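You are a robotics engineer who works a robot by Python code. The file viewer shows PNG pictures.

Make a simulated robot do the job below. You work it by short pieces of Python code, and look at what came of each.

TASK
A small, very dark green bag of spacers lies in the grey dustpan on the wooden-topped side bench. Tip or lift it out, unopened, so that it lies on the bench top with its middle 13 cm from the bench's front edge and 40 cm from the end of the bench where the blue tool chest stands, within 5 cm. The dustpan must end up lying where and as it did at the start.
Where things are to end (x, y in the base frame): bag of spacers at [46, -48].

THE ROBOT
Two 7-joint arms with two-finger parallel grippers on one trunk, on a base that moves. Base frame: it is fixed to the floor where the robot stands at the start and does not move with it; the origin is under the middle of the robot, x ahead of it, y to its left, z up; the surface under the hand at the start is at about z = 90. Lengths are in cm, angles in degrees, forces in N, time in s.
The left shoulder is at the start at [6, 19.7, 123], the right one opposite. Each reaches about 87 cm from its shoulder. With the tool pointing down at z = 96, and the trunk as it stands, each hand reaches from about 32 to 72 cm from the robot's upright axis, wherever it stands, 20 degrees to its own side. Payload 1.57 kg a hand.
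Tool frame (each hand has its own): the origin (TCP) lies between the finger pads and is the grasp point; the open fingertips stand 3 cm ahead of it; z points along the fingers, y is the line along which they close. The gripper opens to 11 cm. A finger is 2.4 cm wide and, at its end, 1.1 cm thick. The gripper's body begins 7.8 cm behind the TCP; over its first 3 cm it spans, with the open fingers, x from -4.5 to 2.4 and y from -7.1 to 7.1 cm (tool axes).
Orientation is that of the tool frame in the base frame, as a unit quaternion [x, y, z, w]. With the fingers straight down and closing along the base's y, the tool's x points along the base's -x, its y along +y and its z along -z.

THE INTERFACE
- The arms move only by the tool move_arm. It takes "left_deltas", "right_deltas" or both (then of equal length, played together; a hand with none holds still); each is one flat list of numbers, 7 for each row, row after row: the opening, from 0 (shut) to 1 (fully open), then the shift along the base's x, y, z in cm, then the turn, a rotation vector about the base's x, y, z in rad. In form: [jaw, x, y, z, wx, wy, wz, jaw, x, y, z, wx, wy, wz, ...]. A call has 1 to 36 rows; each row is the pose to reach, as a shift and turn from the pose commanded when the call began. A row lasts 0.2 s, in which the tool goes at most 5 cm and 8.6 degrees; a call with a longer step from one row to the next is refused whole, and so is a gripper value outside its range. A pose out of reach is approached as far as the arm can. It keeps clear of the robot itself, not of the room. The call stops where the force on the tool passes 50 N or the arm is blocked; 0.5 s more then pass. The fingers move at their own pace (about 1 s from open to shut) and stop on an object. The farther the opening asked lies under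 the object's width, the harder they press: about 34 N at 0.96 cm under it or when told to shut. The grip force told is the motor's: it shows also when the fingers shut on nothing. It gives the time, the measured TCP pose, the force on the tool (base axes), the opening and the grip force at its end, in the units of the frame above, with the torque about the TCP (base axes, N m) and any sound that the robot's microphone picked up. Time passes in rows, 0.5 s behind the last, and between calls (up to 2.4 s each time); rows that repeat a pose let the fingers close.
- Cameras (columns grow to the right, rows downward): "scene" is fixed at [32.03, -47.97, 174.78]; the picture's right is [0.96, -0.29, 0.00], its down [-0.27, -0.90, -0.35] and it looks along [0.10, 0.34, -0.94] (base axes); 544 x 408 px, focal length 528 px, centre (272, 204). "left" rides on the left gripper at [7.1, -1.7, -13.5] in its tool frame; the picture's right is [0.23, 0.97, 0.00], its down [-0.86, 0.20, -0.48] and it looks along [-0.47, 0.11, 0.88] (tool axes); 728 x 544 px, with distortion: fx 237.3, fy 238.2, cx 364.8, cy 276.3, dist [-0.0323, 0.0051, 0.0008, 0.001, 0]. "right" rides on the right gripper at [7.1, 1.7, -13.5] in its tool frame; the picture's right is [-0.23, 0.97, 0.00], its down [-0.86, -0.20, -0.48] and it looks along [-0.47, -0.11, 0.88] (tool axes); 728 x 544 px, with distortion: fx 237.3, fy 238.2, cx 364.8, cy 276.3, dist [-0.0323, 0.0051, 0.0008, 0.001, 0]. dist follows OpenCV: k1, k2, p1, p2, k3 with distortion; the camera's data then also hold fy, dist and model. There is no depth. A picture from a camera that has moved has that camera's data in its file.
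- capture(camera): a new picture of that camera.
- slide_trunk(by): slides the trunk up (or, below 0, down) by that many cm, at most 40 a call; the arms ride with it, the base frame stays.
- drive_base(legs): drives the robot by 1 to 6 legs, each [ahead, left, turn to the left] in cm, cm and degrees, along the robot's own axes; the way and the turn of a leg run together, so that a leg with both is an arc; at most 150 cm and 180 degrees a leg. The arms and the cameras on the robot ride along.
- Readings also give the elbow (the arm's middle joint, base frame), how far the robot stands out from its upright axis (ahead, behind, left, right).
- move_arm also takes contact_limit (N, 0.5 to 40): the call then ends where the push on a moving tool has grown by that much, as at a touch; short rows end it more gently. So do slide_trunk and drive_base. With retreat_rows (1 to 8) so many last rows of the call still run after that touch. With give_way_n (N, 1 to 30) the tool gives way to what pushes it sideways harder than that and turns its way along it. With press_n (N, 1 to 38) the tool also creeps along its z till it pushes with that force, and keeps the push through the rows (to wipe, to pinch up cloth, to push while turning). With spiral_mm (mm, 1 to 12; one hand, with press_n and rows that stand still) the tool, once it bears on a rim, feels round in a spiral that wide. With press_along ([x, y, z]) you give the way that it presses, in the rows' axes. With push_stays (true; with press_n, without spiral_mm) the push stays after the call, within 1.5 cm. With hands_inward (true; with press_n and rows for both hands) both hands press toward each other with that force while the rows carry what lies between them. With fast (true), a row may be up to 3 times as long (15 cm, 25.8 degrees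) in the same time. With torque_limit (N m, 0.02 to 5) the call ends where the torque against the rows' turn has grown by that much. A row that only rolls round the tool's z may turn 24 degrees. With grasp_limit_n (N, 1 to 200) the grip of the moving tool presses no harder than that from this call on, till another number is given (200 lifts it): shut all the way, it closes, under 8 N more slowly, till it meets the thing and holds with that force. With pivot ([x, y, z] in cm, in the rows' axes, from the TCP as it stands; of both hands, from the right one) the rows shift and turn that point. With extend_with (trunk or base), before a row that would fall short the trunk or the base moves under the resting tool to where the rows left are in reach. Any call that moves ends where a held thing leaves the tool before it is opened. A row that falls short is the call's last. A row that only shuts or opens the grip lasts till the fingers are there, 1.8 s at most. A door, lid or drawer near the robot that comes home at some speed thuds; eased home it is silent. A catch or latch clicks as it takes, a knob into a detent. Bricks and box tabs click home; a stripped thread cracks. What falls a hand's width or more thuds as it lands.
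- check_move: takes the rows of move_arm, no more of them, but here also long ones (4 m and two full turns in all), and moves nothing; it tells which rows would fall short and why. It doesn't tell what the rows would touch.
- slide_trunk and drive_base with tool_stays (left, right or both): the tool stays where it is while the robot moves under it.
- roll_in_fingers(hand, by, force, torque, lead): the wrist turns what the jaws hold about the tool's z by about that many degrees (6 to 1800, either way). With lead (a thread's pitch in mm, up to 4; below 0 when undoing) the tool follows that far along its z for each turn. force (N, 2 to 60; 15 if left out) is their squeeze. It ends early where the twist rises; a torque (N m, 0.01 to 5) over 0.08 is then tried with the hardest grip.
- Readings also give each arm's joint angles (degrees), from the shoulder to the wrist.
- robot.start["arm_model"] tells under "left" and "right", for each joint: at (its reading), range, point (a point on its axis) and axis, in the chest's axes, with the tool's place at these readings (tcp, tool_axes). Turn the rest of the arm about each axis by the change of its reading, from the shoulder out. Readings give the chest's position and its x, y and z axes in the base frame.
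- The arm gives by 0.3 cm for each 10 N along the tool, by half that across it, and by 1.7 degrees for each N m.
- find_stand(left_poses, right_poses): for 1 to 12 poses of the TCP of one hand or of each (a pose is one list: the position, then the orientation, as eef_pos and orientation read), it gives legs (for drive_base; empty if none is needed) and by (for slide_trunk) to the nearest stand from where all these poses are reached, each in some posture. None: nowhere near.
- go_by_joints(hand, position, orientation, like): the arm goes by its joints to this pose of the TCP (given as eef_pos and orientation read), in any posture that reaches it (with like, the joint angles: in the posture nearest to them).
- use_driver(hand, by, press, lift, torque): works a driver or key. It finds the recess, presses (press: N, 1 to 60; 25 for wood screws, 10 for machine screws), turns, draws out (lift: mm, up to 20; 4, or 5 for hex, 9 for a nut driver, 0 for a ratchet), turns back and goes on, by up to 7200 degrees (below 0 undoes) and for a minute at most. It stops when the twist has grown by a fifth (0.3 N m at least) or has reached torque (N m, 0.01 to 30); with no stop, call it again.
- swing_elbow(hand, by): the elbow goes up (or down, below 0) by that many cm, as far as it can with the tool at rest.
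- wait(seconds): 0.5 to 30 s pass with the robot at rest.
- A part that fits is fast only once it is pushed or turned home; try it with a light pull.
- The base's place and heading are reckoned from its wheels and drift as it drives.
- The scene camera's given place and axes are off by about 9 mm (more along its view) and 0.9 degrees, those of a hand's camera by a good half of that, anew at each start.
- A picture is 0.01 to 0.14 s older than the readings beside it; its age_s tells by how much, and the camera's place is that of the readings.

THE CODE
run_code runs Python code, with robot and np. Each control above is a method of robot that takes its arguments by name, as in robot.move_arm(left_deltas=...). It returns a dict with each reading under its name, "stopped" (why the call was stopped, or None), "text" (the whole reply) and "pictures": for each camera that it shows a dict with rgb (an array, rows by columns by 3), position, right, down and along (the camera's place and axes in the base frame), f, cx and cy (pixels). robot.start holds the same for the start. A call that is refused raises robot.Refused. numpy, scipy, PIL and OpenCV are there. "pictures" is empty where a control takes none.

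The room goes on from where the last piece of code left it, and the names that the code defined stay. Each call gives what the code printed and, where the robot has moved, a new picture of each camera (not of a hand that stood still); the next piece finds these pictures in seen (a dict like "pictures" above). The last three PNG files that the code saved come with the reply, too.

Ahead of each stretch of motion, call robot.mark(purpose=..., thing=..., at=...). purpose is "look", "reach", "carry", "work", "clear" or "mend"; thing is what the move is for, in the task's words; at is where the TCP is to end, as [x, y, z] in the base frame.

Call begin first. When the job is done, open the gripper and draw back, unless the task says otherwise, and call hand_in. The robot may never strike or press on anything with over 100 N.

Request:
begin()

```text
The code runs in /workdir/runs/start0.
t: 0.0
left_eef_pos: [45.0, -2.89, 114.13]
left_orientation: [0.0, 1.0, 0.0, 0.0]
left_ft_force: [0.3, -0.3, 0.1]
left_torque: [-0.01, 0.01, 0.01]
left_gripper_width: 10.99
left_grip_force: 0.1
left_joint angles: [-29.4, 23.8, 0.8, 94.4, -0.4, 61.8, 30.3]
left_elbow: [19.66, 11.9, 150.16]
right_eef_pos: [34.96, -37.29, 108.61]
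right_orientation: [0.0, 1.0, 0.002, 0.0]
right_ft_force: [0.3, 0.2, 1.4]
right_torque: [0.0, 0.0, -0.01]
right_gripper_width: 11.03
right_grip_force: 0.0
right_joint angles: [28.2, 11.0, -3.1, 124.6, 0.9, 44.4, -31.9]
right_elbow: [14.2, -24.42, 152.63]
trunk travel left (down, up): [-72.5, 26.5]
robot x, y, heading: [-0.22, -0.22, 0.1]
stands out: [50.2, 29.0, 28.7, 44.3]
chest position: [0.3, -0.05, 122.85]
chest axes: [[1.0, 0.0, -0.0018], [0.0, 1.0, 0.0013], [0.0018, -0.0013, 1.0]]
at 0 s; pictures: scene, right, left
```

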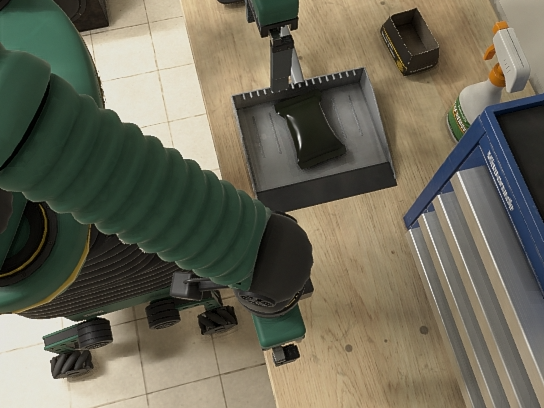

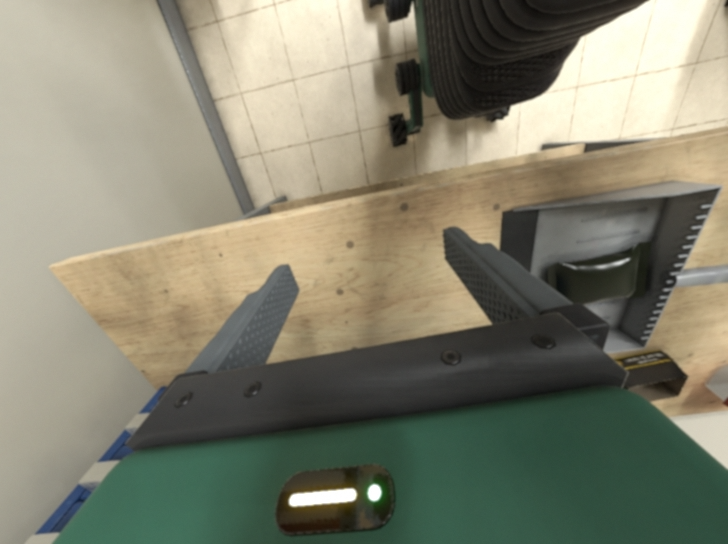

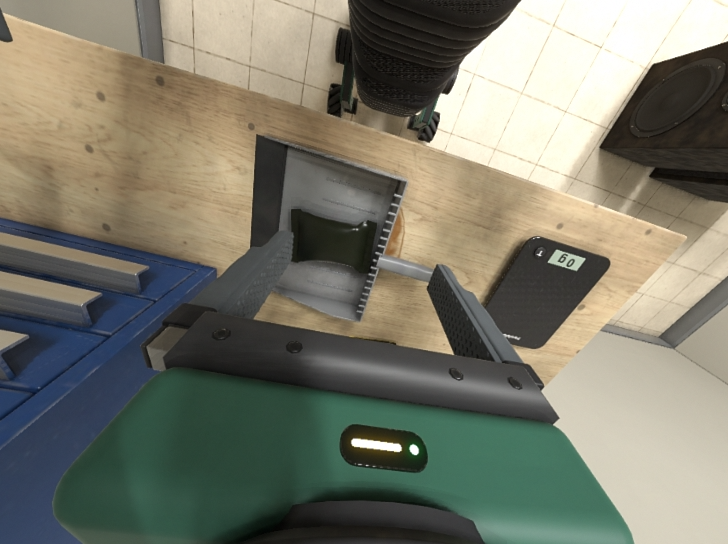

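```python
import numpy as np, cv2
from PIL import Image
S=robot.start
print(S.keys())
P=S['pictures']
for k,v in P.items():
    print(k,{a:b for a,b in v.items() if a!='rgb'})
def save(pic,name,box=None,sc=3,gamma=1.0):
    im=pic['rgb']
    if box: im=im[box[1]:box[3],box[0]:box[2]]
    im=(255*(im/255.)**gamma).astype(np.uint8)
    im=cv2.resize(im,None,fx=sc,fy=sc,interpolation=cv2.INTER_CUBIC)
    Image.fromarray(im).save(name)
save(P['scene'],'a.png',(200,0,460,260),4,0.7)
save(P['left'],'b.png',(220,110,470,360),4,0.7)
save(P['right'],'c.png',(478,150,728,400),4,0.7)
```

```text
dict_keys(['stopped', 'text', 't', 'left_eef_pos', 'left_orientation', 'left_ft_force', 'left_torque', 'left_gripper_width', 'left_grip_force', 'left_joint angles', 'left_elbow', 'right_eef_pos', 'right_orientation', 'right_ft_force', 'right_torque', 'right_gripper_width', 'right_grip_force', 'right_joint angles', 'right_elbow', 'trunk travel left (down, up)', 'robot x, y, heading', 'stands out', 'chest position', 'chest axes', 'pictures', 'arm_model'])
scene {'position': array([ 32.03, -47.97, 174.78]), 'right': array([ 0.9562, -0.2928,  0.    ]), 'down': array([-0.2741, -0.8952, -0.3515]), 'along': array([ 0.1029,  0.3361, -0.9362]), 'f': 528.3, 'cx': 272.0, 'cy': 204.0, 'age_s': 0.08}
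right {'position': array([ 27.74, -35.64, 122.34]), 'right': array([0.2257, 0.9742, 0.0012]), 'down': array([ 0.8555, -0.1988,  0.4781]), 'along': array([ 0.466 , -0.1068, -0.8783]), 'f': 237.3, 'cx': 364.8, 'cy': 276.3, 'fy': 238.2, 'dist': array([-0.0323,  0.0051,  0.0008,  0.001 ,  0.    ]), 'model': 'radial', 'age_s': 0.023}
left {'position': array([ 37.84,  -4.62, 127.49]), 'right': array([-0.2264,  0.9741, -0.    ]), 'down': array([0.8559, 0.199 , 0.4774]), 'along': array([ 0.465 ,  0.1081, -0.8787]), 'f': 237.3, 'cx': 364.8, 'cy': 276.3, 'fy': 238.2, 'dist': array([-0.0323,  0.0051,  0.0008,  0.001 ,  0.    ]), 'model': 'radial', 'age_s': 0.033}
at 0 s; pictures: a.png, b.png, c.png
```

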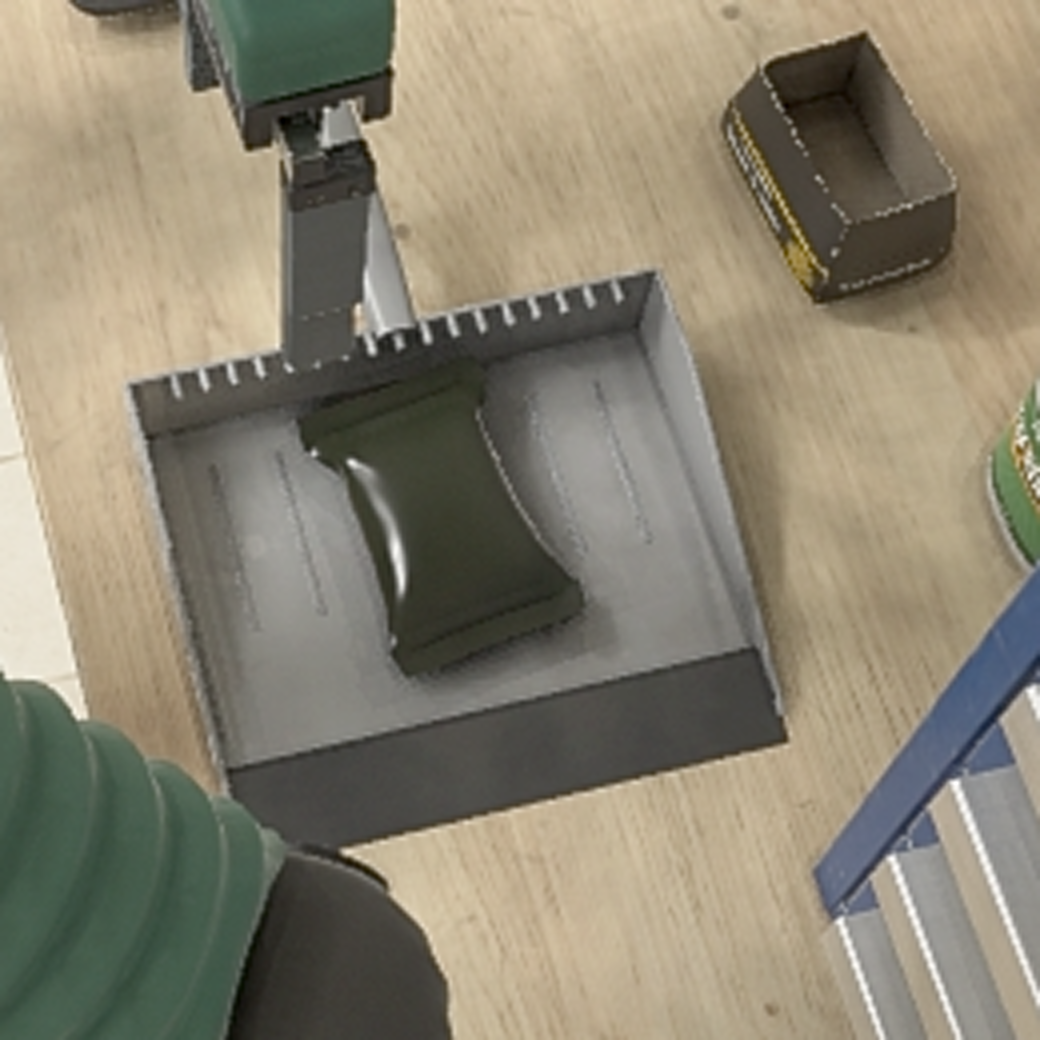

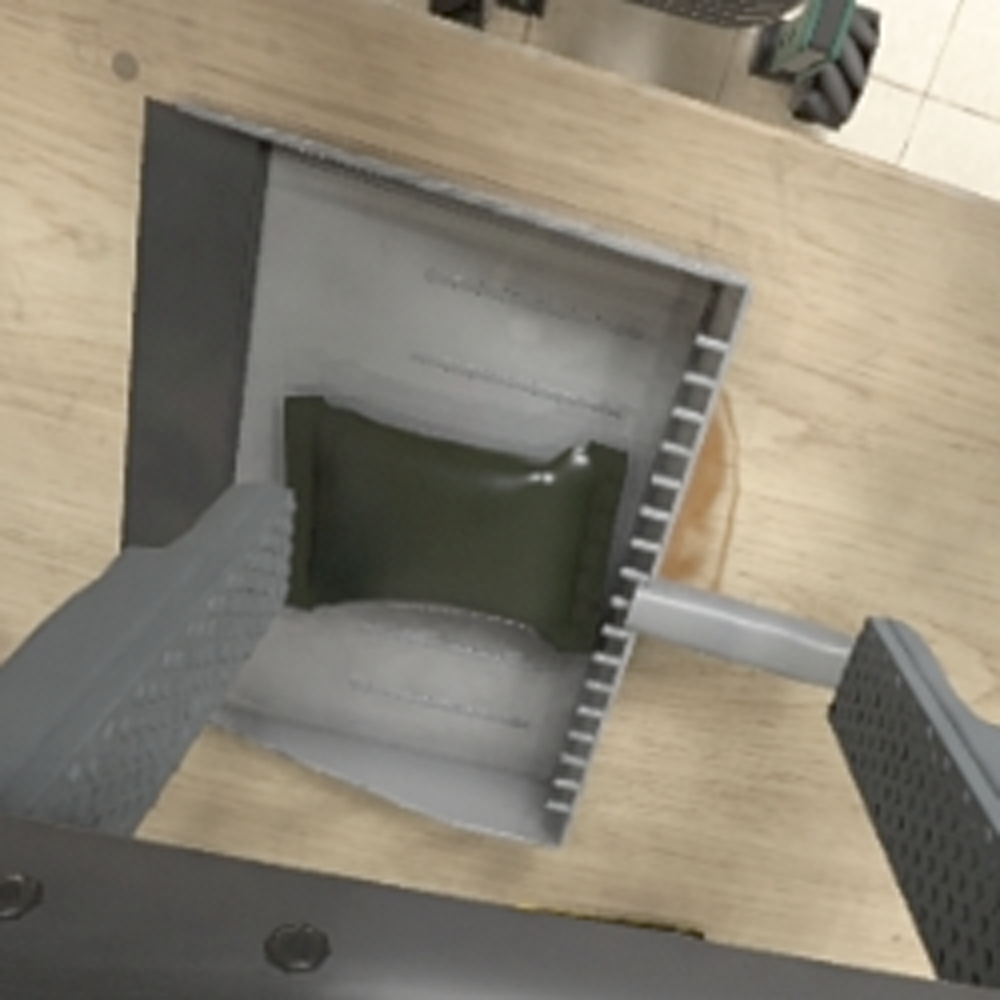

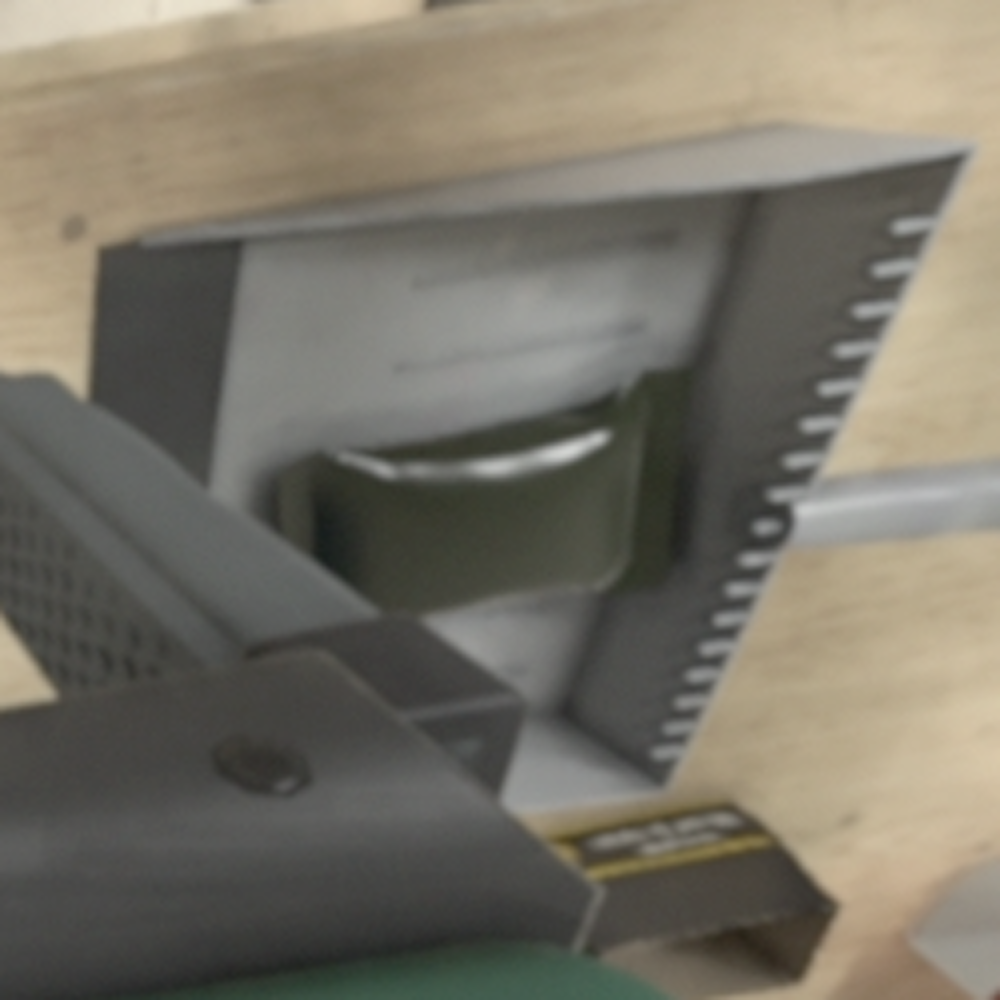

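```python
def ray(pic,u,v):
    if 'dist' in pic:
        K=np.array([[pic['f'],0,pic['cx']],[0,pic['fy'],pic['cy']],[0,0,1]])
        x,y=cv2.undistortPoints(np.array([[[u,v]]],float),K,np.array(pic['dist']))[0,0]
    else:
        x=(u-pic['cx'])/pic['f'];y=(v-pic['cy'])/pic['f']
    d=x*np.array(pic['right'])+y*np.array(pic['down'])+np.array(pic['along'])
    return np.array(pic['position']),d/np.linalg.norm(d)
def onz(pic,u,v,z):
    o,d=ray(pic,u,v); return o+d*(z-o[2])/d[2]
def tri(*obs):
    A=np.zeros((3,3));b=np.zeros(3);R=[]
    for pic,u,v in obs:
        o,d=ray(pic,u,v);M=np.eye(3)-np.outer(d,d);A+=M;b+=M@o;R.append((o,M))
    p=np.linalg.solve(A,b)
    return p.round(2),[round(float(np.linalg.norm(M@(p-o))),2) for o,M in R]
def proj(pic,p):
    q=np.array(p,float)-pic['position'];c=np.array([q@pic['right'],q@pic['down'],q@pic['along']])
    if 'dist' in pic:
        K=np.array([[pic['f'],0,pic['cx']],[0,pic['fy'],pic['cy']],[0,0,1]])
        return cv2.projectPoints(c[None],np.zeros(3),np.zeros(3),K,np.array(pic['dist']))[0].ravel()
    return np.array([pic['cx']+pic['f']*c[0]/c[2],pic['cy']+pic['f']*c[1]/c[2]])
sc=lambda u,v:(P['scene'],200+u/4-.4,v/4-.4)
le=lambda u,v:(P['left'],220+u/4-.4,110+v/4-.4)
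ri=lambda u,v:(P['right'],478+u/4-.4,150+v/4-.4)
print('pan back near top',tri(sc(130,385),le(748,287),ri(973,148)))
print('pan back far top',tri(sc(657,270),le(562,845),ri(668,787)))
print('pan lip near',tri(le(147,98),ri(100,247)))
print('pan lip near inner',tri(sc(229,770),le(272,143),ri(244,240)))
print('knot',tri(le(124,65),ri(73,227)))
print('bag c near +y',tri(sc(300,412),le(628,452),ri(690,370)))
print('bag c far +y',tri(sc(478,360),le(597,652),ri(670,585)))
print('bag c near -y',tri(sc(406,676),le(285,397),ri(280,465)))
print('bag c far -y',tri(sc(584,611),le(285,606)))
print('lip far',onz(*sc(788,741),90))
for z in (89,90,91):
  print(z)
  print('bench front',[onz(P['scene'],u,v,z).round(1) for u,v in [(180,0),(219,175),(276,407)]])
  print('bench front L',[onz(P['left'],u,v,z).round(1) for u,v in [(20,22),(300,105),(686,237),(540,395)]])
  print('bench front R',[onz(P['right'],u,v,z).round(1) for u,v in [(50,266),(155,386),(400,187),(700,136)]])
print('chest',tri((P['scene'],405,218),(P['left'],216,268)))
```

```text
pan back near top (array([39.93,  1.38, 96.02]), [0.01, 0.32, 0.33])
pan back far top (array([63.34,  0.41, 96.13]), [0.43, 0.38, 0.34])
pan lip near (array([ 39.26, -19.32,  90.6 ]), [0.14, 0.14])
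pan lip near inner (array([ 39.64, -14.98,  91.15]), [0.28, 0.18, 0.12])
knot (array([ 38.44, -20.16,  90.45]), [0.15, 0.15])
bag c near +y (array([46.92, -0.61, 93.19]), [0.22, 0.13, 0.14])
bag c far +y (array([55.  , -0.2 , 94.09]), [0.53, 0.31, 0.35])
bag c near -y (array([ 47.88, -13.5 ,  92.28]), [0.16, 0.1, 0.07])
bag c far -y (array([ 56.31, -12.8 ,  92.17]), [0.2, 0.2])
lip far [ 63.09348162 -20.4744935   90.        ]
89
bench front [array([36.6, 30.6, 89. ]), array([34.1, -9.2, 89. ]), array([ 32.4, -48.8,  89. ])]
bench front L [array([ 33.6, -48.5,  89. ]), array([ 34.7, -14.3,  89. ]), array([37.7, 53.3, 89. ]), array([82. , 52.4, 89. ])]
bench front R [array([ 31.9, -89.4,  89. ]), array([ 61.7, -91.3,  89. ]), array([ 33.3, -32.1,  89. ]), array([35.4,  5.8, 89. ])]
90
bench front [array([36.5, 29.6, 90. ]), array([34.1, -9.6, 90. ]), array([ 32.4, -48.8,  90. ])]
bench front L [array([ 33.7, -47.4,  90. ]), array([ 34.8, -14.1,  90. ]), array([37.7, 51.8, 90. ]), array([80.8, 51. , 90. ])]
bench front R [array([ 31.7, -87.8,  90. ]), array([ 60.7, -89.6,  90. ]), array([ 33.1, -32.2,  90. ]), array([35.2,  4.6, 90. ])]
91
bench front [array([36.4, 28.7, 91. ]), array([ 34. , -10.1,  91. ]), array([ 32.4, -48.8,  91. ])]
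bench front L [array([ 33.8, -46.2,  91. ]), array([ 34.9, -13.8,  91. ]), array([37.7, 50.3, 91. ]), array([79.7, 49.5, 91. ])]
bench front R [array([ 31.6, -86.2,  91. ]), array([ 59.7, -87.9,  91. ]), array([ 33. , -32.3,  91. ]), array([34.9,  3.3, 91. ])]
chest (array([ 62.28, -26.5 ,  89.69]), [0.02, 0.02])
at 0 s; pictures: none, as the robot has not moved
```

```python
from scipy.spatial.transform import Rotation as Rot
def ortho(pic,z,x0,x1,y0,y1,ppc=20,gamma=0.7):
    xs=np.arange(x0,x1,1/ppc);ys=np.arange(y1,y0,-1/ppc)
    X,Y=np.meshgrid(xs,ys)
    q=np.stack([X,Y,np.full_like(X,z)],-1)-pic['position']
    a=q@pic['right'];b=q@pic['down'];c=q@pic['along']
    x=a/c;y=b/c
    if 'dist' in pic:
        k1,k2,p1,p2,k3=pic['dist'];r2=x*x+y*y;rad=1+k1*r2+k2*r2*r2
        x,y=x*rad+2*p1*x*y+p2*(r2+2*x*x),y*rad+p1*(r2+2*y*y)+2*p2*x*y
    u=pic['cx']+pic['f']*x;v=pic['cy']+pic.get('fy',pic['f'])*y
    im=cv2.remap(pic['rgb'],u.astype(np.float32),v.astype(np.float32),cv2.INTER_CUBIC)
    im=(255*(im/255.)**gamma).astype(np.uint8).copy()
    for gx in range(int(np.ceil(x0/5)*5),int(x1),5):
        cv2.line(im,(int((gx-x0)*ppc),0),(int((gx-x0)*ppc),im.shape[0]),(255,0,0),1);cv2.putText(im,str(gx),(int((gx-x0)*ppc)+2,12),0,.4,(255,255,0))
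    for gy in range(int(np.ceil(y0/5)*5),int(y1),5):
        cv2.line(im,(0,int((y1-gy)*ppc)),(im.shape[1],int((y1-gy)*ppc)),(255,0,0),1);cv2.putText(im,str(gy),(2,int((y1-gy)*ppc)-2),0,.4,(255,255,0))
    return im
Image.fromarray(np.hstack([ortho(P[k],92.8,38,66,-22,6,18) for k in ('scene','left','right')])).save('a.png')
save(P['scene'],'b.png',(380,80,544,408),3,0.8)
save(P['left'],'c.png',(0,200,260,420),4,0.8)
for h in ('left','right'):
    m=S['arm_model'][h]; print(h, m)
for ang in (94,-86):
    a=np.radians(ang)
    r=robot.check_move(right_deltas=[1,16.5,30.5,-4,0,0,a, 1,16.5,30.5,-14.4,0,0,a, 1,16,27,-6,0,0,a,1,11,-10.7,-8,0,0,a,1,11,-10.7,-14.6,0,0,a],left_deltas=[1,-5,28,0,0,0,0]*5)
    print(ang,r['text'])
```

```text
left {'at': [-29.4, 23.82, 0.77, 94.37, -0.36, 61.76, 30.27], 'range': [[-129.0, 129.0], [-18.0, 155.0], [-147.0, 147.0], [2.0, 147.0], [-164.0, 164.0], [-115.0, 115.0], [-172.0, 172.0]], 'point': [[5.8, 19.87, -9.92], [5.78, 19.88, 0.08], [9.04, 18.04, 8.61], [19.47, 12.12, 27.1], [28.46, 6.9, 25.57], [44.5, -2.46, 15.68], [44.52, -2.48, 8.68]], 'axis': [[-0.0018, 0.0013, 1.0], [0.4909, 0.8712, -0.0003], [-0.3502, 0.1971, -0.9157], [0.5015, 0.8651, -0.0057], [-0.7621, 0.4449, 0.4704], [0.5041, 0.8637, -0.0001], [-0.0027, 0.0018, 1.0]], 'slides': [False, False, False, False, False, False, False], 'tcp': [44.56, -2.51, -8.62], 'tool_axes': [[-1.0, 0.0, -0.0027], [0.0001, 1.0, -0.0018], [0.0027, -0.0018, -1.0]]}
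right {'at': [28.23, 10.97, -3.08, 124.6, 0.88, 44.4, -31.87], 'range': [[-129.0, 129.0], [-18.0, 155.0], [-147.0, 147.0], [2.0, 147.0], [-164.0, 164.0], [-115.0, 115.0], [-172.0, 172.0]], 'point': [[5.8, -19.57, -9.87], [5.78, -19.56, 0.13], [7.32, -20.38, 9.29], [13.91, -24.13, 29.97], [21.98, -29.08, 25.41], [34.53, -36.87, 10.43], [34.55, -36.88, 3.43]], 'axis': [[0.0018, -0.0013, -1.0], [0.473, 0.8811, -0.0003], [0.1659, -0.0887, 0.9822], [0.5187, 0.8549, -0.0104], [0.5961, -0.3704, -0.7123], [0.5281, 0.8492, 0.0004], [0.0028, -0.0013, -1.0]], 'slides': [False, False, False, False, False, False, False], 'tcp': [34.59, -36.91, -13.87], 'tool_axes': [[-1.0, 0.0002, -0.0028], [0.0002, 1.0, -0.0013], [0.0028, -0.0013, -1.0]]}
94 every row is in reach
-86 every row is in reach
at 0 s; pictures: scene, a.png, b.png, c.png
```

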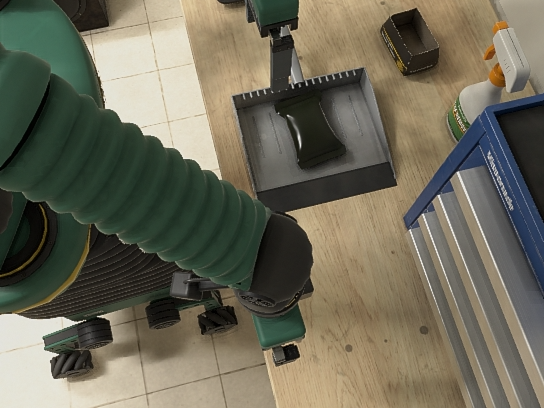

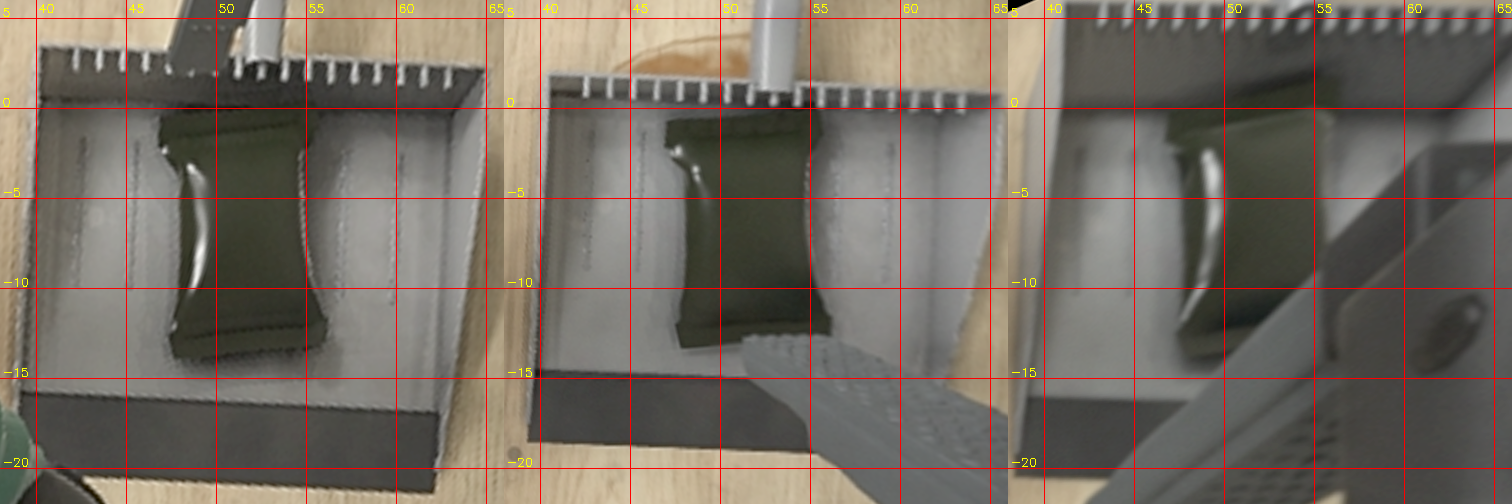

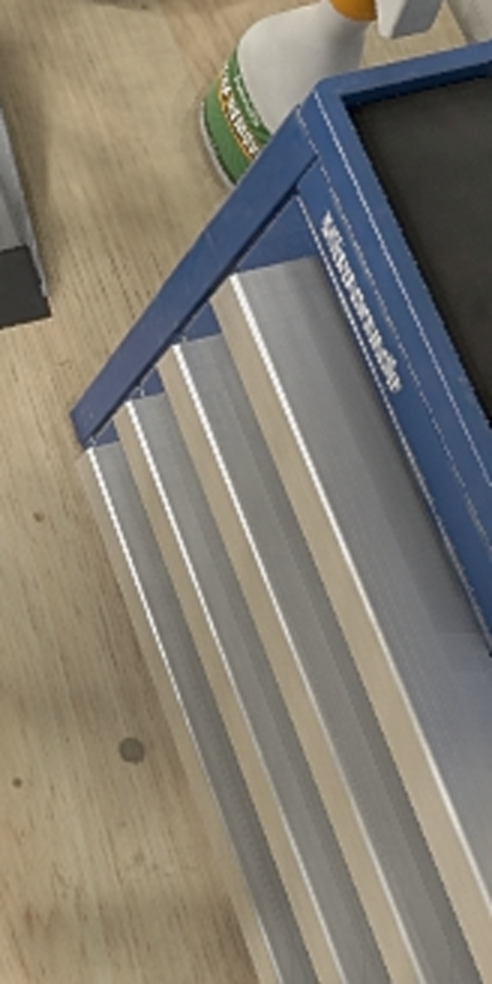

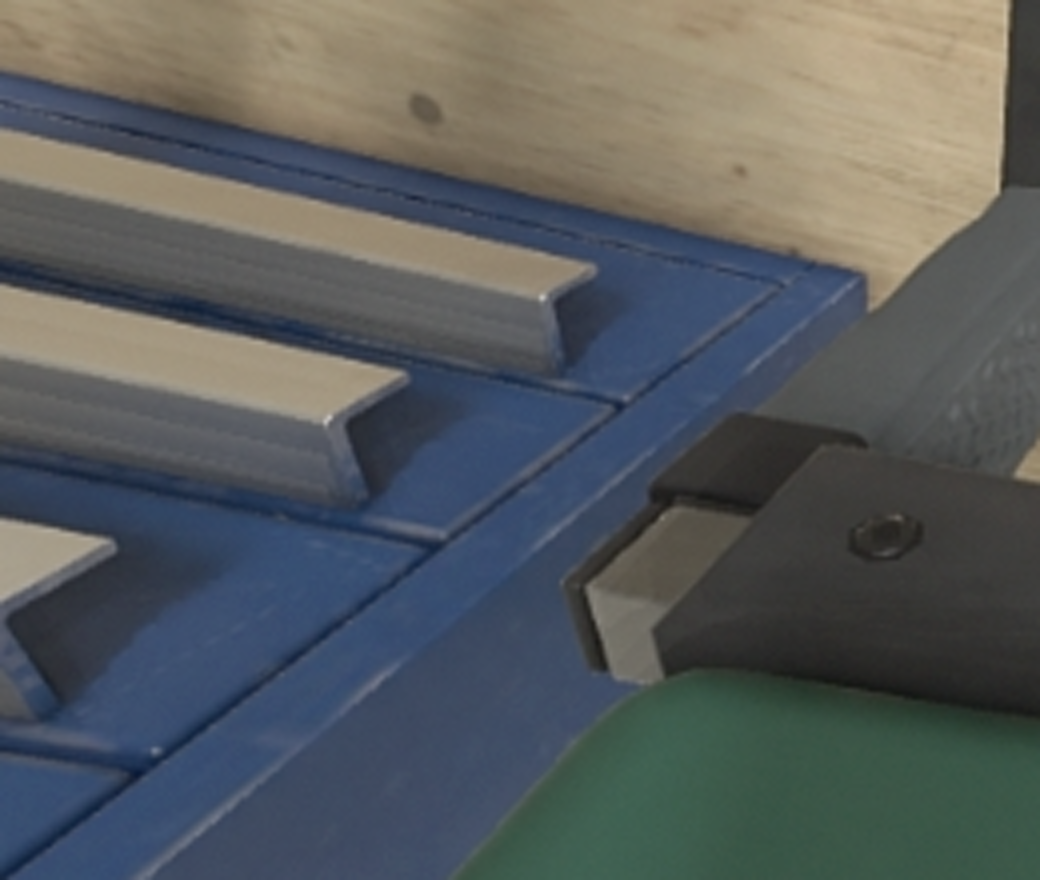

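```python
sc2=lambda u,v:(P['scene'],380+u/3-.33,80+v/3-.33)
le2=lambda u,v:(P['left'],u/4-.4,200+v/4-.4)
print('pull1',tri(sc2(91,449),le2(545,297)))
print('pull2',tri(sc2(128,403),le2(332,420)))
print('pull3',tri(sc2(177,346),le2(0,610)))
for x in (58,59,60): 
    for uv in [(233,275),(492,910),(320,85)]:
        o,d=ray(*sc2(*uv)); print(x,uv,(o+d*(x-o[0])/d[0]).round(1))
# gripper body, left camera in its tool frame
Rl=Rot.from_quat(S['left_orientation']).as_matrix();pl=np.array(S['left_eef_pos'])
for uv in [(170,370),(55,490),(555,425),(630,505),(145,345),(545,385)]:
    o,d=ray(P['left'],*uv);o=Rl.T@(o-pl);d=Rl.T@d
    print(uv,[(o+d*(x-o[0])/d[0]).round(1) for x in (2.4,3.0)])
for uv in [(262,349),(305,338),(286,362)]:
    print(uv,[onz(P['scene'],*uv,z).round(1) for z in (116.5,119,122)])
```

```text
pull1 (array([ 58.59, -31.04, 100.42]), [0.07, 0.07])
pull2 (array([ 58.6 , -31.05, 107.33]), [0.12, 0.12])
pull3 (array([ 58.78, -31.05, 114.02]), [0.02, 0.02])
58 (233, 275) [ 58.  -31.5 122.6]
58 (492, 910) [ 58.  -54.1 120.2]
58 (320, 85) [ 58.  -29.7 132.9]
59 (233, 275) [ 59.  -30.9 120.6]
59 (492, 910) [ 59.  -54.3 118.1]
59 (320, 85) [ 59.  -29.  131.3]
60 (233, 275) [ 60.  -30.2 118.6]
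60 (492, 910) [ 60.  -54.5 116. ]
60 (320, 85) [ 60.  -28.3 129.7]
(170, 370) [array([  2.4,  -4.7, -10.1]), array([  3. ,  -4.4, -10.5])]
(55, 490) [array([  2.4,  -4.9, -12.1]), array([  3. ,  -4.5, -12.2])]
(555, 425) [array([  2.4,   4.2, -10.1]), array([  3. ,   3.5, -10.5])]
(630, 505) [array([  2.4,   4.8, -11.6]), array([  3. ,   3.9, -11.8])]
(145, 345) [array([ 2.4, -5.6, -9.6]), array([  3. ,  -5.1, -10.1])]
(545, 385) [array([ 2.4,  4.9, -8.8]), array([ 3. ,  4. , -9.4])]
(262, 349) [array([ 32.6, -42.6, 116.5]), array([ 32.5, -42.8, 119. ]), array([ 32.5, -43.1, 122. ])]
(305, 338) [array([ 37.3, -42.8, 116.5]), array([ 37.1, -43. , 119. ]), array([ 36.8, -43.3, 122. ])]
(286, 362) [array([ 34.6, -44.6, 116.5]), array([ 34.5, -44.7, 119. ]), array([ 34.4, -44.9, 122. ])]
at 0 s; pictures: none, as the robot has not moved
```

```python
def ease(n): 
    t=np.arange(1,n+1)/n; return t*t*(3-2*t)
def rows(jaw,d,w,n):
    out=[]
    for s in ease(n): out+= [jaw]+list(np.array(d)*s)+list(np.array(w)*s)
    return [float(x) for x in out]
p0=np.array(S['right_eef_pos']);goal=np.array([51.4,-7.0,102.0])
n=18
R_=rows(1,goal-p0,[0,0,np.radians(94)],n)
L_=[]
for i in range(1,n+1):
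    t=min(1,i/12);s=t*t*(3-2*t);L_+=[1,-4*s,23*s,0,0,0,0]
print(robot.check_move(right_deltas=R_,left_deltas=L_)['text'])
robot.mark(purpose='reach',thing='bag of spacers',at=goal.tolist())
r=robot.move_arm(right_deltas=R_,left_deltas=L_)
print(r['text'])
```

```text
every row is in reach
t: 4.9
left_eef_pos: [40.71, 20.27, 114.17]
left_orientation: [0.0, 1.0, 0.0, -0.001]
left_ft_force: [0.4, -0.4, 0.0]
left_torque: [0.0, 0.0, -0.02]
left_gripper_width: 10.99
left_grip_force: 0.1
left_joint angles: [-7.7, 6.6, -9.0, 118.4, 1.2, 55.0, -2.0]
left_elbow: [13.24, 19.24, 153.3]
right_eef_pos: [51.2, -6.69, 102.33]
right_orientation: [0.73, -0.684, 0.002, 0.001]
right_ft_force: [0.5, -0.5, 0.0]
right_torque: [0.05, -0.02, 0.01]
right_gripper_width: 11.03
right_grip_force: 0.0
right_joint angles: [-0.2, 39.5, 21.6, 95.6, -18.4, 48.2, -64.0]
right_elbow: [28.25, -18.26, 144.83]
left joints allow a turn about the tool's z of: [170.0, -180.0]
right joints allow a turn about the tool's z of: [170.0, -130.0]
trunk travel left (down, up): [-72.5, 26.5]
robot x, y, heading: [-0.22, -0.22, 0.1]
stands out: [58.4, 28.9, 27.4, 26.5]
chest position: [0.34, 0.04, 122.88]
chest axes: [[1.0, 0.0, -0.0019], [0.0, 1.0, -0.0003], [0.0019, 0.0003, 1.0]]
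at 5 s; pictures: scene, right, left
```

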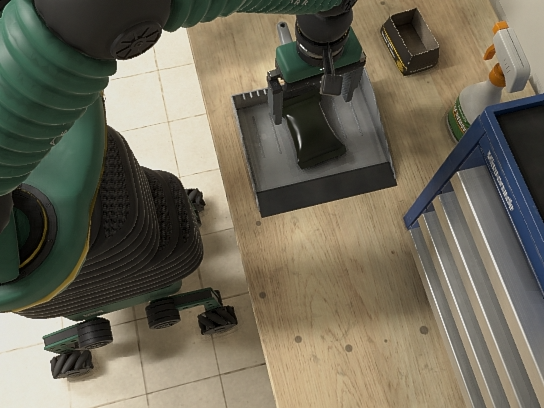

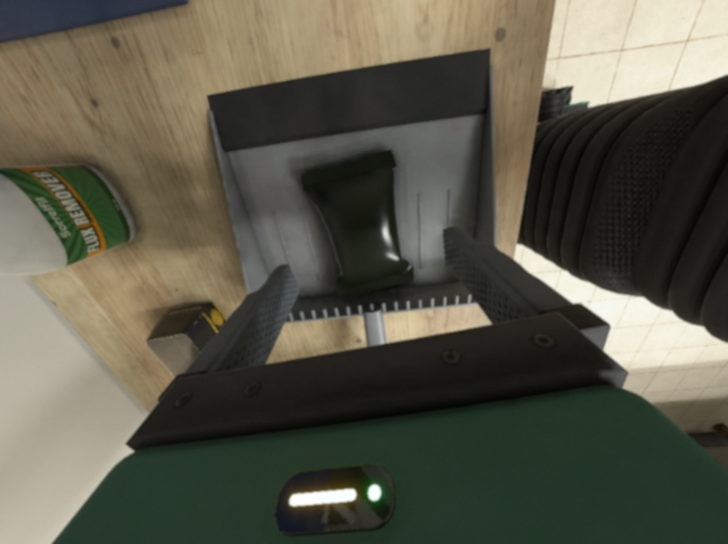

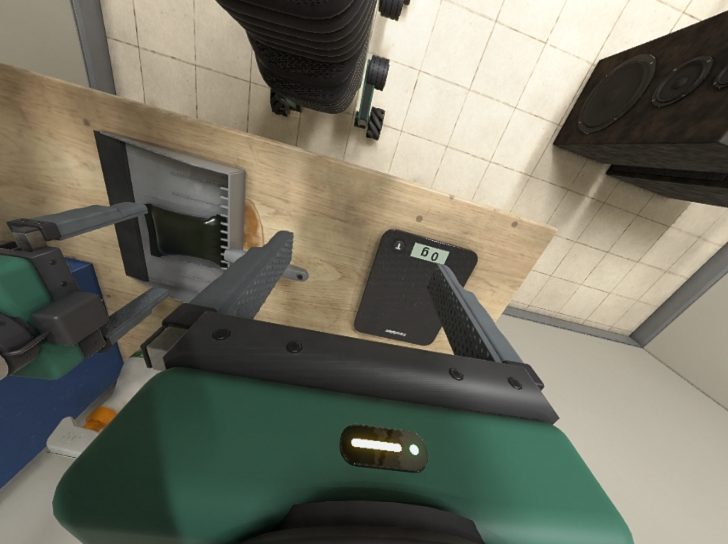

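```python
Q=dict(seen)
save(Q['right'],'a.png',(260,110,460,330),5,0.55)
Image.fromarray(np.hstack([ortho(Q['right'],z,38,66,-22,6,18,0.55) for z in (91,92.8)]+[ortho(Q['left'],92.8,38,66,-22,6,18,0.55)])).save('b.png')
save(Q['left'],'c.png',(80,110,280,310),5,0.55)
print('lip near',tri(le(147,98),ri(100,247),(Q['right'],489,49.5),(Q['scene'],262,217),(Q['left'],94,130.5)))
print('lip far',tri(sc(788,741),(Q['right'],208,96)))
print('knot',tri(le(124,65),ri(73,227),(Q['right'],501,34.5),(Q['scene'],258.5,223.5),(Q['left'],86.5,122)))
print('lip near inner',tri(sc(229,770),le(272,143),ri(244,240),(Q['right'],485,113)))
```

```text
lip near (array([ 39.16, -19.35,  90.43]), [0.25, 0.14, 0.48, 0.18, 0.49])
lip far (array([ 63.  , -20.6 ,  90.48]), [0.08, 0.08])
knot (array([ 38.3 , -20.2 ,  90.33]), [0.29, 0.13, 0.52, 0.22, 0.5])
lip near inner (array([ 39.52, -15.07,  91.46]), [0.22, 0.36, 0.09, 0.24])
at 5 s; pictures: a.png, b.png, c.png
```

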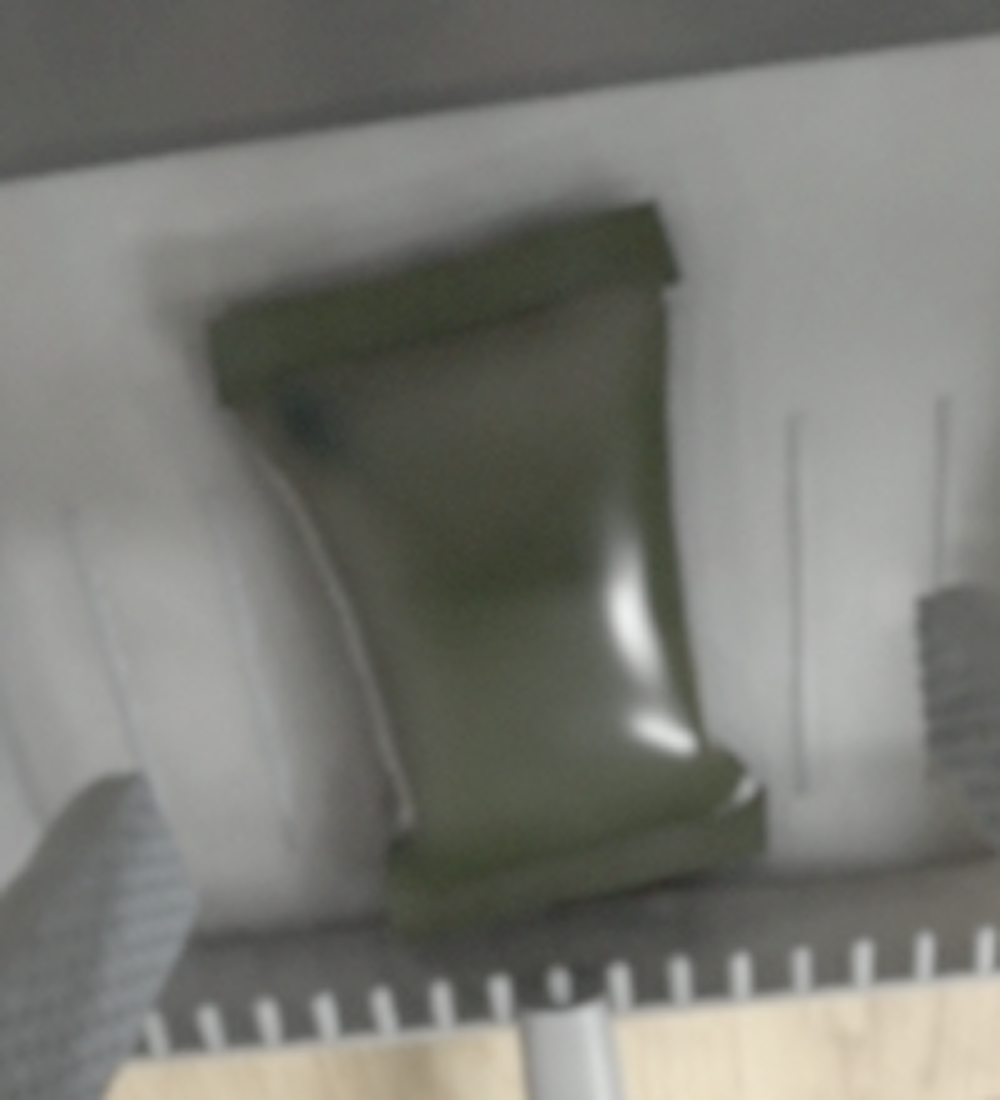

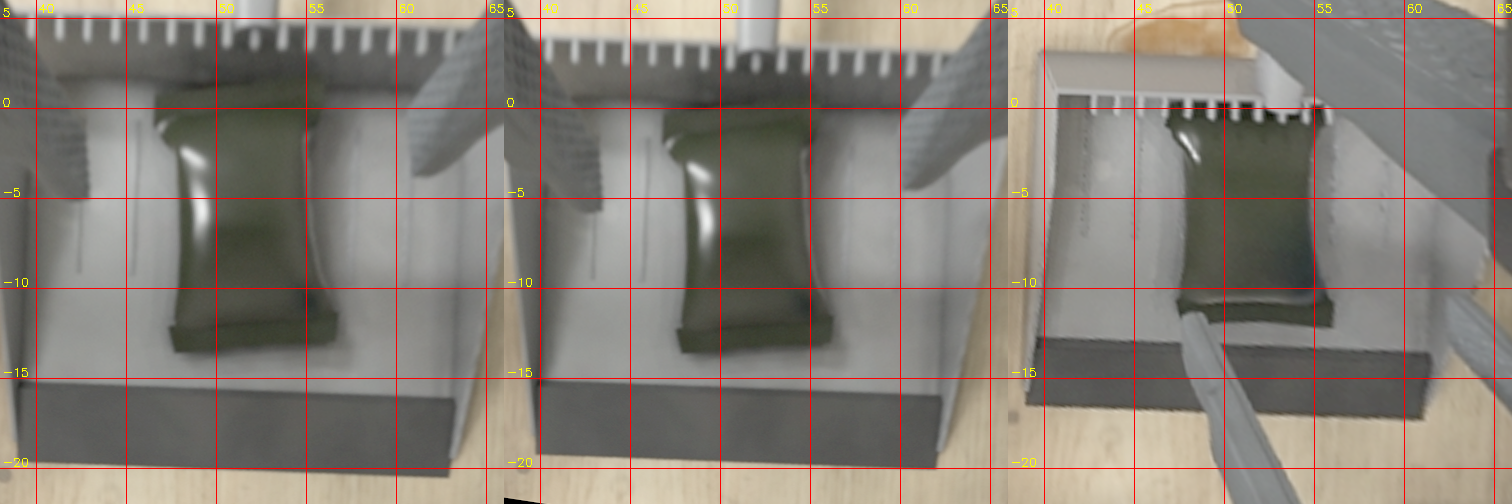

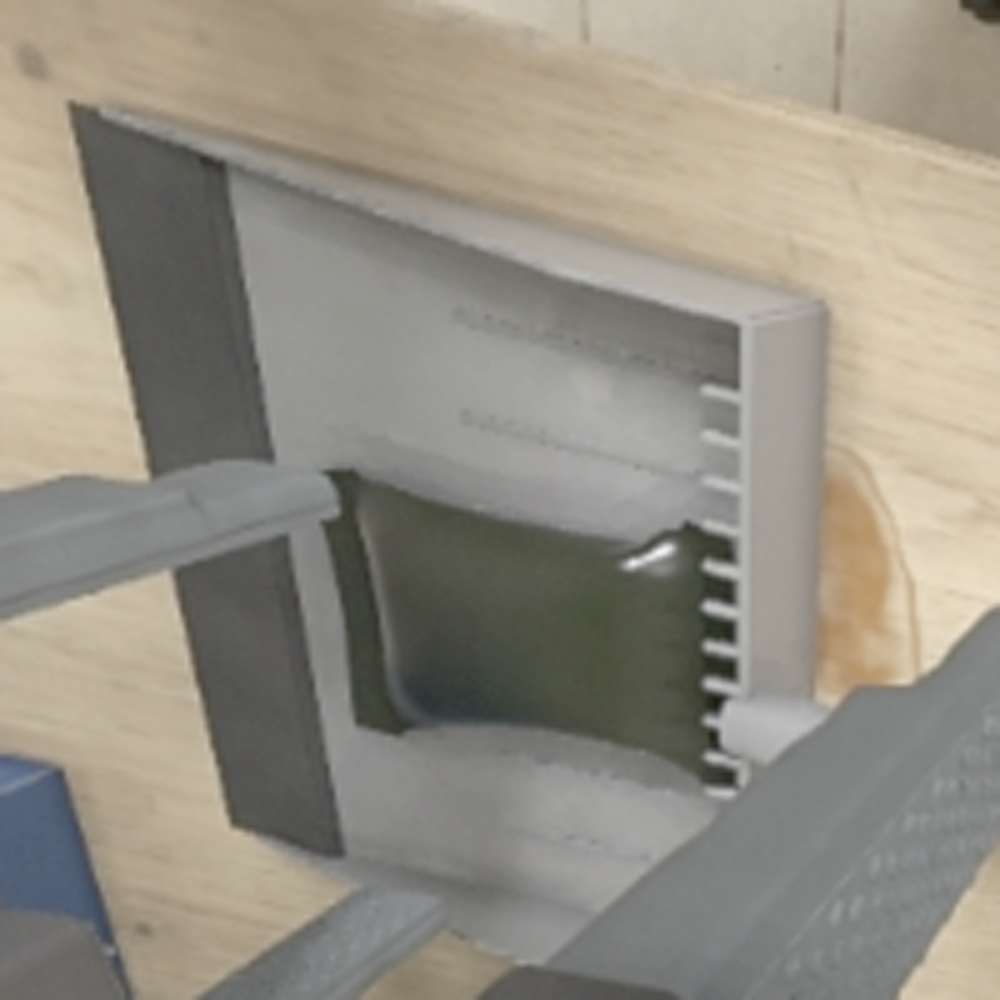

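```python
r2=lambda u,v:(Q['right'],260+u/5-.4,110+v/5-.4)
l2=lambda u,v:(Q['left'],80+u/5-.4,110+v/5-.4)
print('rib1 -y',tri(r2(942,398),le(425,275),ri(415,283),sc(260,632),l2(455,317)))
print('rib2 -y',tri(r2(796,413),le(412,360),ri(396,370),sc(325,615),l2(462,415)))
print('rib2 +y',tri(r2(803,795),le(622,412),ri(645,328),sc(280,452)))
print('bag near -y',tri(r2(657,203),sc(406,676),le(285,397),l2(328,470)))
print('bag far -y',tri(r2(208,320),sc(584,611),le(285,606),l2(358,727)))
print('bag near +y',tri(r2(767,848),sc(300,412),le(628,452),ri(690,370)))
print('bag far +y',tri(r2(398,935),sc(478,360),le(597,652)))
print('waist',onz(*r2(675,560),92.8),onz(*r2(335,620),92.8))
print('tooth',tri(r2(985,930),le(697,342+35*1)), )
```

```text
rib1 -y (array([42.63, -8.97, 90.86]), [0.32, 0.35, 0.26, 0.17, 0.42])
rib2 -y (array([45.62, -9.09, 90.94]), [0.39, 0.33, 0.26, 0.16, 0.38])
rib2 +y (array([45.79, -1.14, 91.74]), [0.09, 0.06, 0.14, 0.14])
bag near -y (array([ 48.01, -13.35,  91.22]), [0.39, 0.17, 0.42, 0.45])
bag far -y (array([ 56.37, -12.84,  92.07]), [0.19, 0.22, 0.2, 0.17])
bag near +y (array([46.9 , -0.63, 93.21]), [0.04, 0.24, 0.11, 0.14])
bag far +y (array([55.45,  0.16, 92.94]), [0.23, 0.22, 0.13])
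waist [48.1713944  -7.23125469 92.8       ] [55.1149542  -7.13139022 92.8       ]
tooth (array([43.14,  0.41, 96.01]), [0.14, 0.14])
at 5 s; pictures: none, as the robot has not moved
```

```python
cur=np.array(r['right_eef_pos']);g=np.array([51.55,-6.7,94.5])
robot.mark(purpose='reach',thing='bag of spacers',at=g.tolist())
r=robot.move_arm(right_deltas=rows(1,g-cur,[0,0,0],6),contact_limit=5)
print(r['stopped'],r['right_eef_pos'],r['right_ft_force'])
if r['stopped'] is None:
    r=robot.move_arm(right_deltas=[0,0,0,0,0,0,0],grasp_limit_n=12)
print(r['text'])
```

```text
None [51.77, -6.6, 94.38] [0.2, 0.7, -0.3]
t: 14.0
left_eef_pos: [40.75, 20.28, 114.15]
left_orientation: [0.0, 1.0, 0.0, -0.001]
left_ft_force: [-0.1, 0.4, 0.5]
left_mean force: [0.02, 0.03, -0.11]
left_torque: [-0.02, -0.02, 0.02]
left_gripper_width: 10.99
left_grip_force: 0.1
left_joint angles: [-7.7, 6.6, -9.0, 118.4, 1.2, 55.0, -2.0]
left_elbow: [12.98, 19.22, 153.25]
right_eef_pos: [51.73, -6.65, 94.39]
right_orientation: [0.733, -0.681, 0.0, 0.002]
right_ft_force: [-0.7, -0.5, 0.8]
right_mean force: [0.05, 0.11, 0.4]
right_torque: [0.0, 0.03, 0.01]
right_gripper_width: 3.04
right_grip_force: 1.3
right_joint angles: [-2.6, 49.6, 18.3, 94.0, -21.9, 39.9, -62.4]
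right_elbow: [32.1, -17.24, 140.64]
right joints allow a turn about the tool's z of: [160.0, -130.0]
trunk travel left (down, up): [-72.5, 26.5]
robot x, y, heading: [-0.22, -0.22, 0.1]
stands out: [57.5, 28.9, 27.4, 26.7]
chest position: [0.38, 0.05, 122.88]
chest axes: [[1.0, 0.0, -0.0023], [0.0, 1.0, -0.0004], [0.0023, 0.0004, 1.0]]
at 14 s; pictures: scene, right
```

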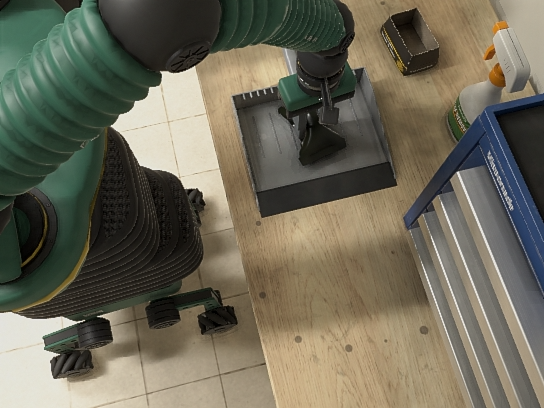

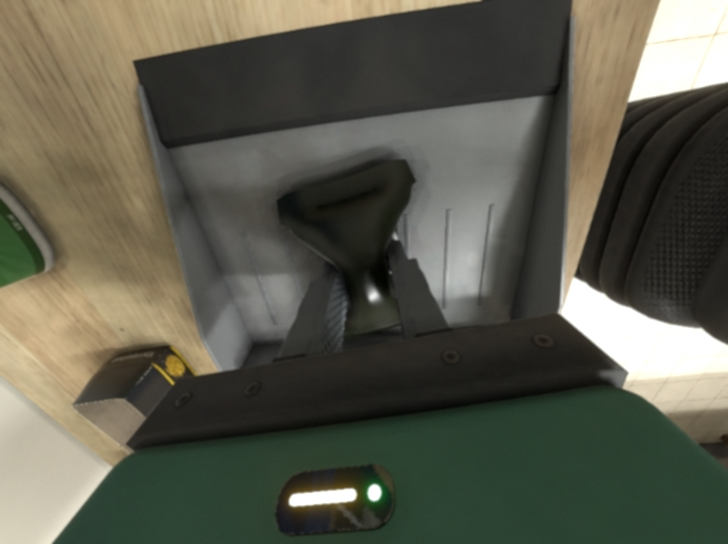

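```python
c=robot.capture(camera='right')
print(c['text'])
save(c['pictures']['right'],'a.png',(250,130,470,370),4,0.5)
save(seen['scene'],'b.png',(230,40,400,220),5,0.6)
```

```text
taken
at 14 s; pictures: a.png, b.png
```

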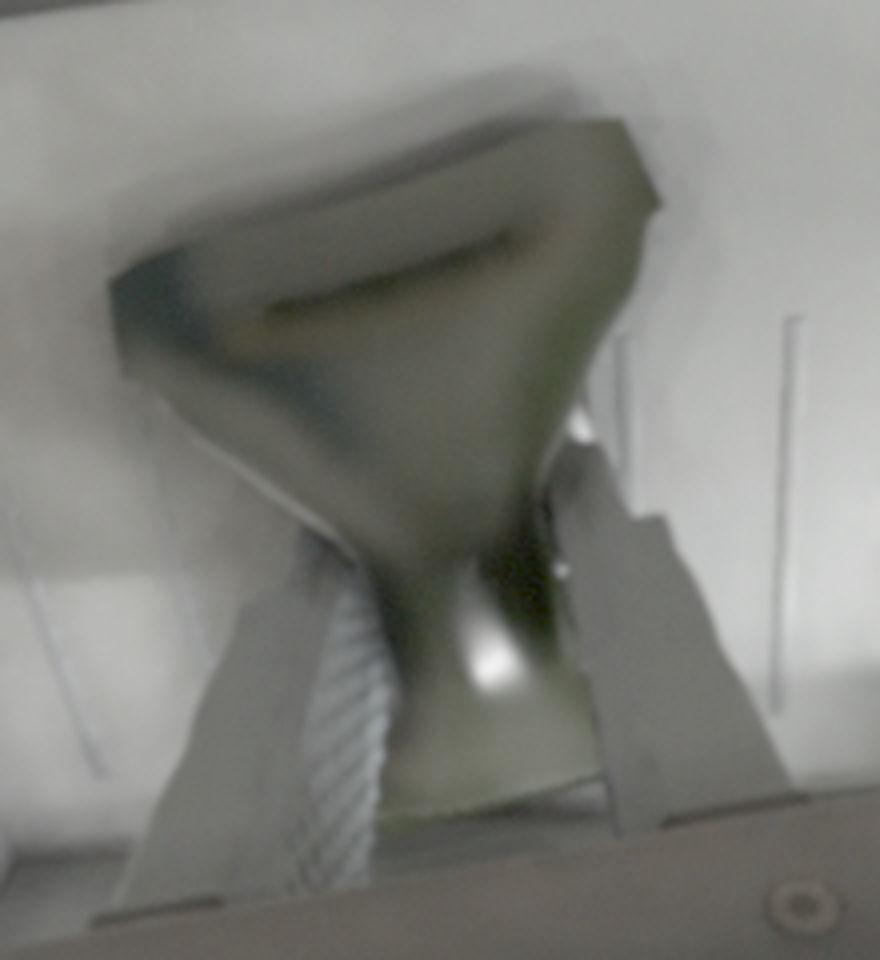

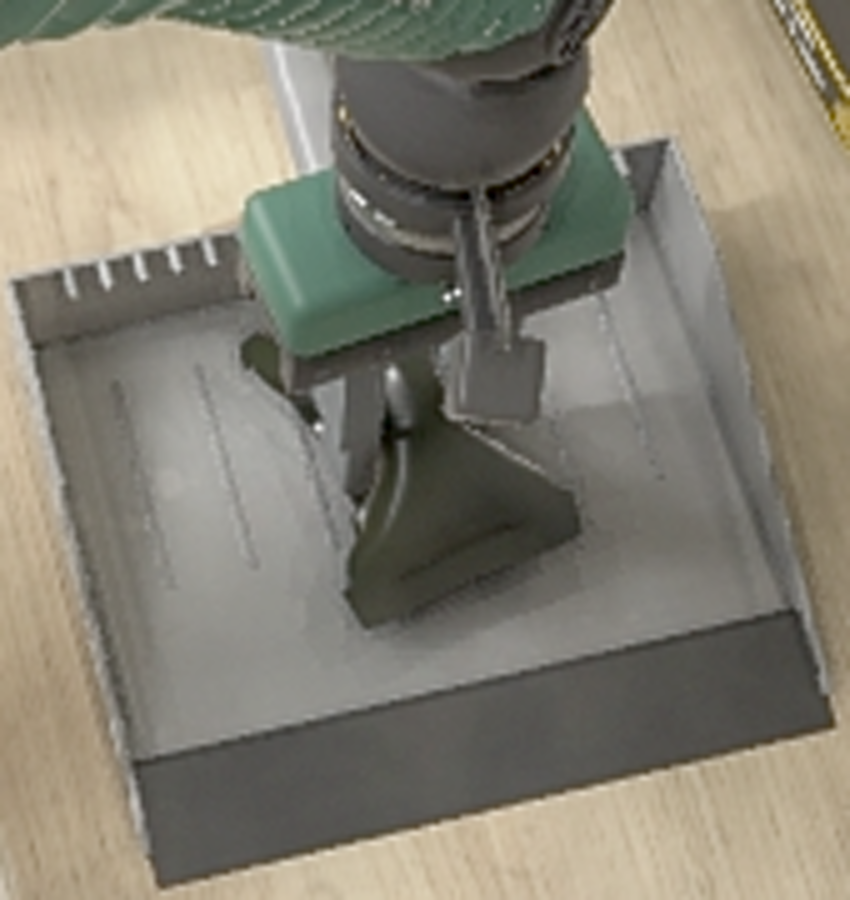

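```python
r=robot.wait(seconds=1.0)
print({k:r[k] for k in ('t','right_gripper_width','right_grip_force','right_mean force','right_eef_pos')})
```

```text
{'t': 15.0, 'right_gripper_width': 2.16, 'right_grip_force': 5.6, 'right_mean force': [0.06, 0.29, 3.6], 'right_eef_pos': [51.51, -6.8, 94.66]}
at 15 s; pictures: scene, right
```

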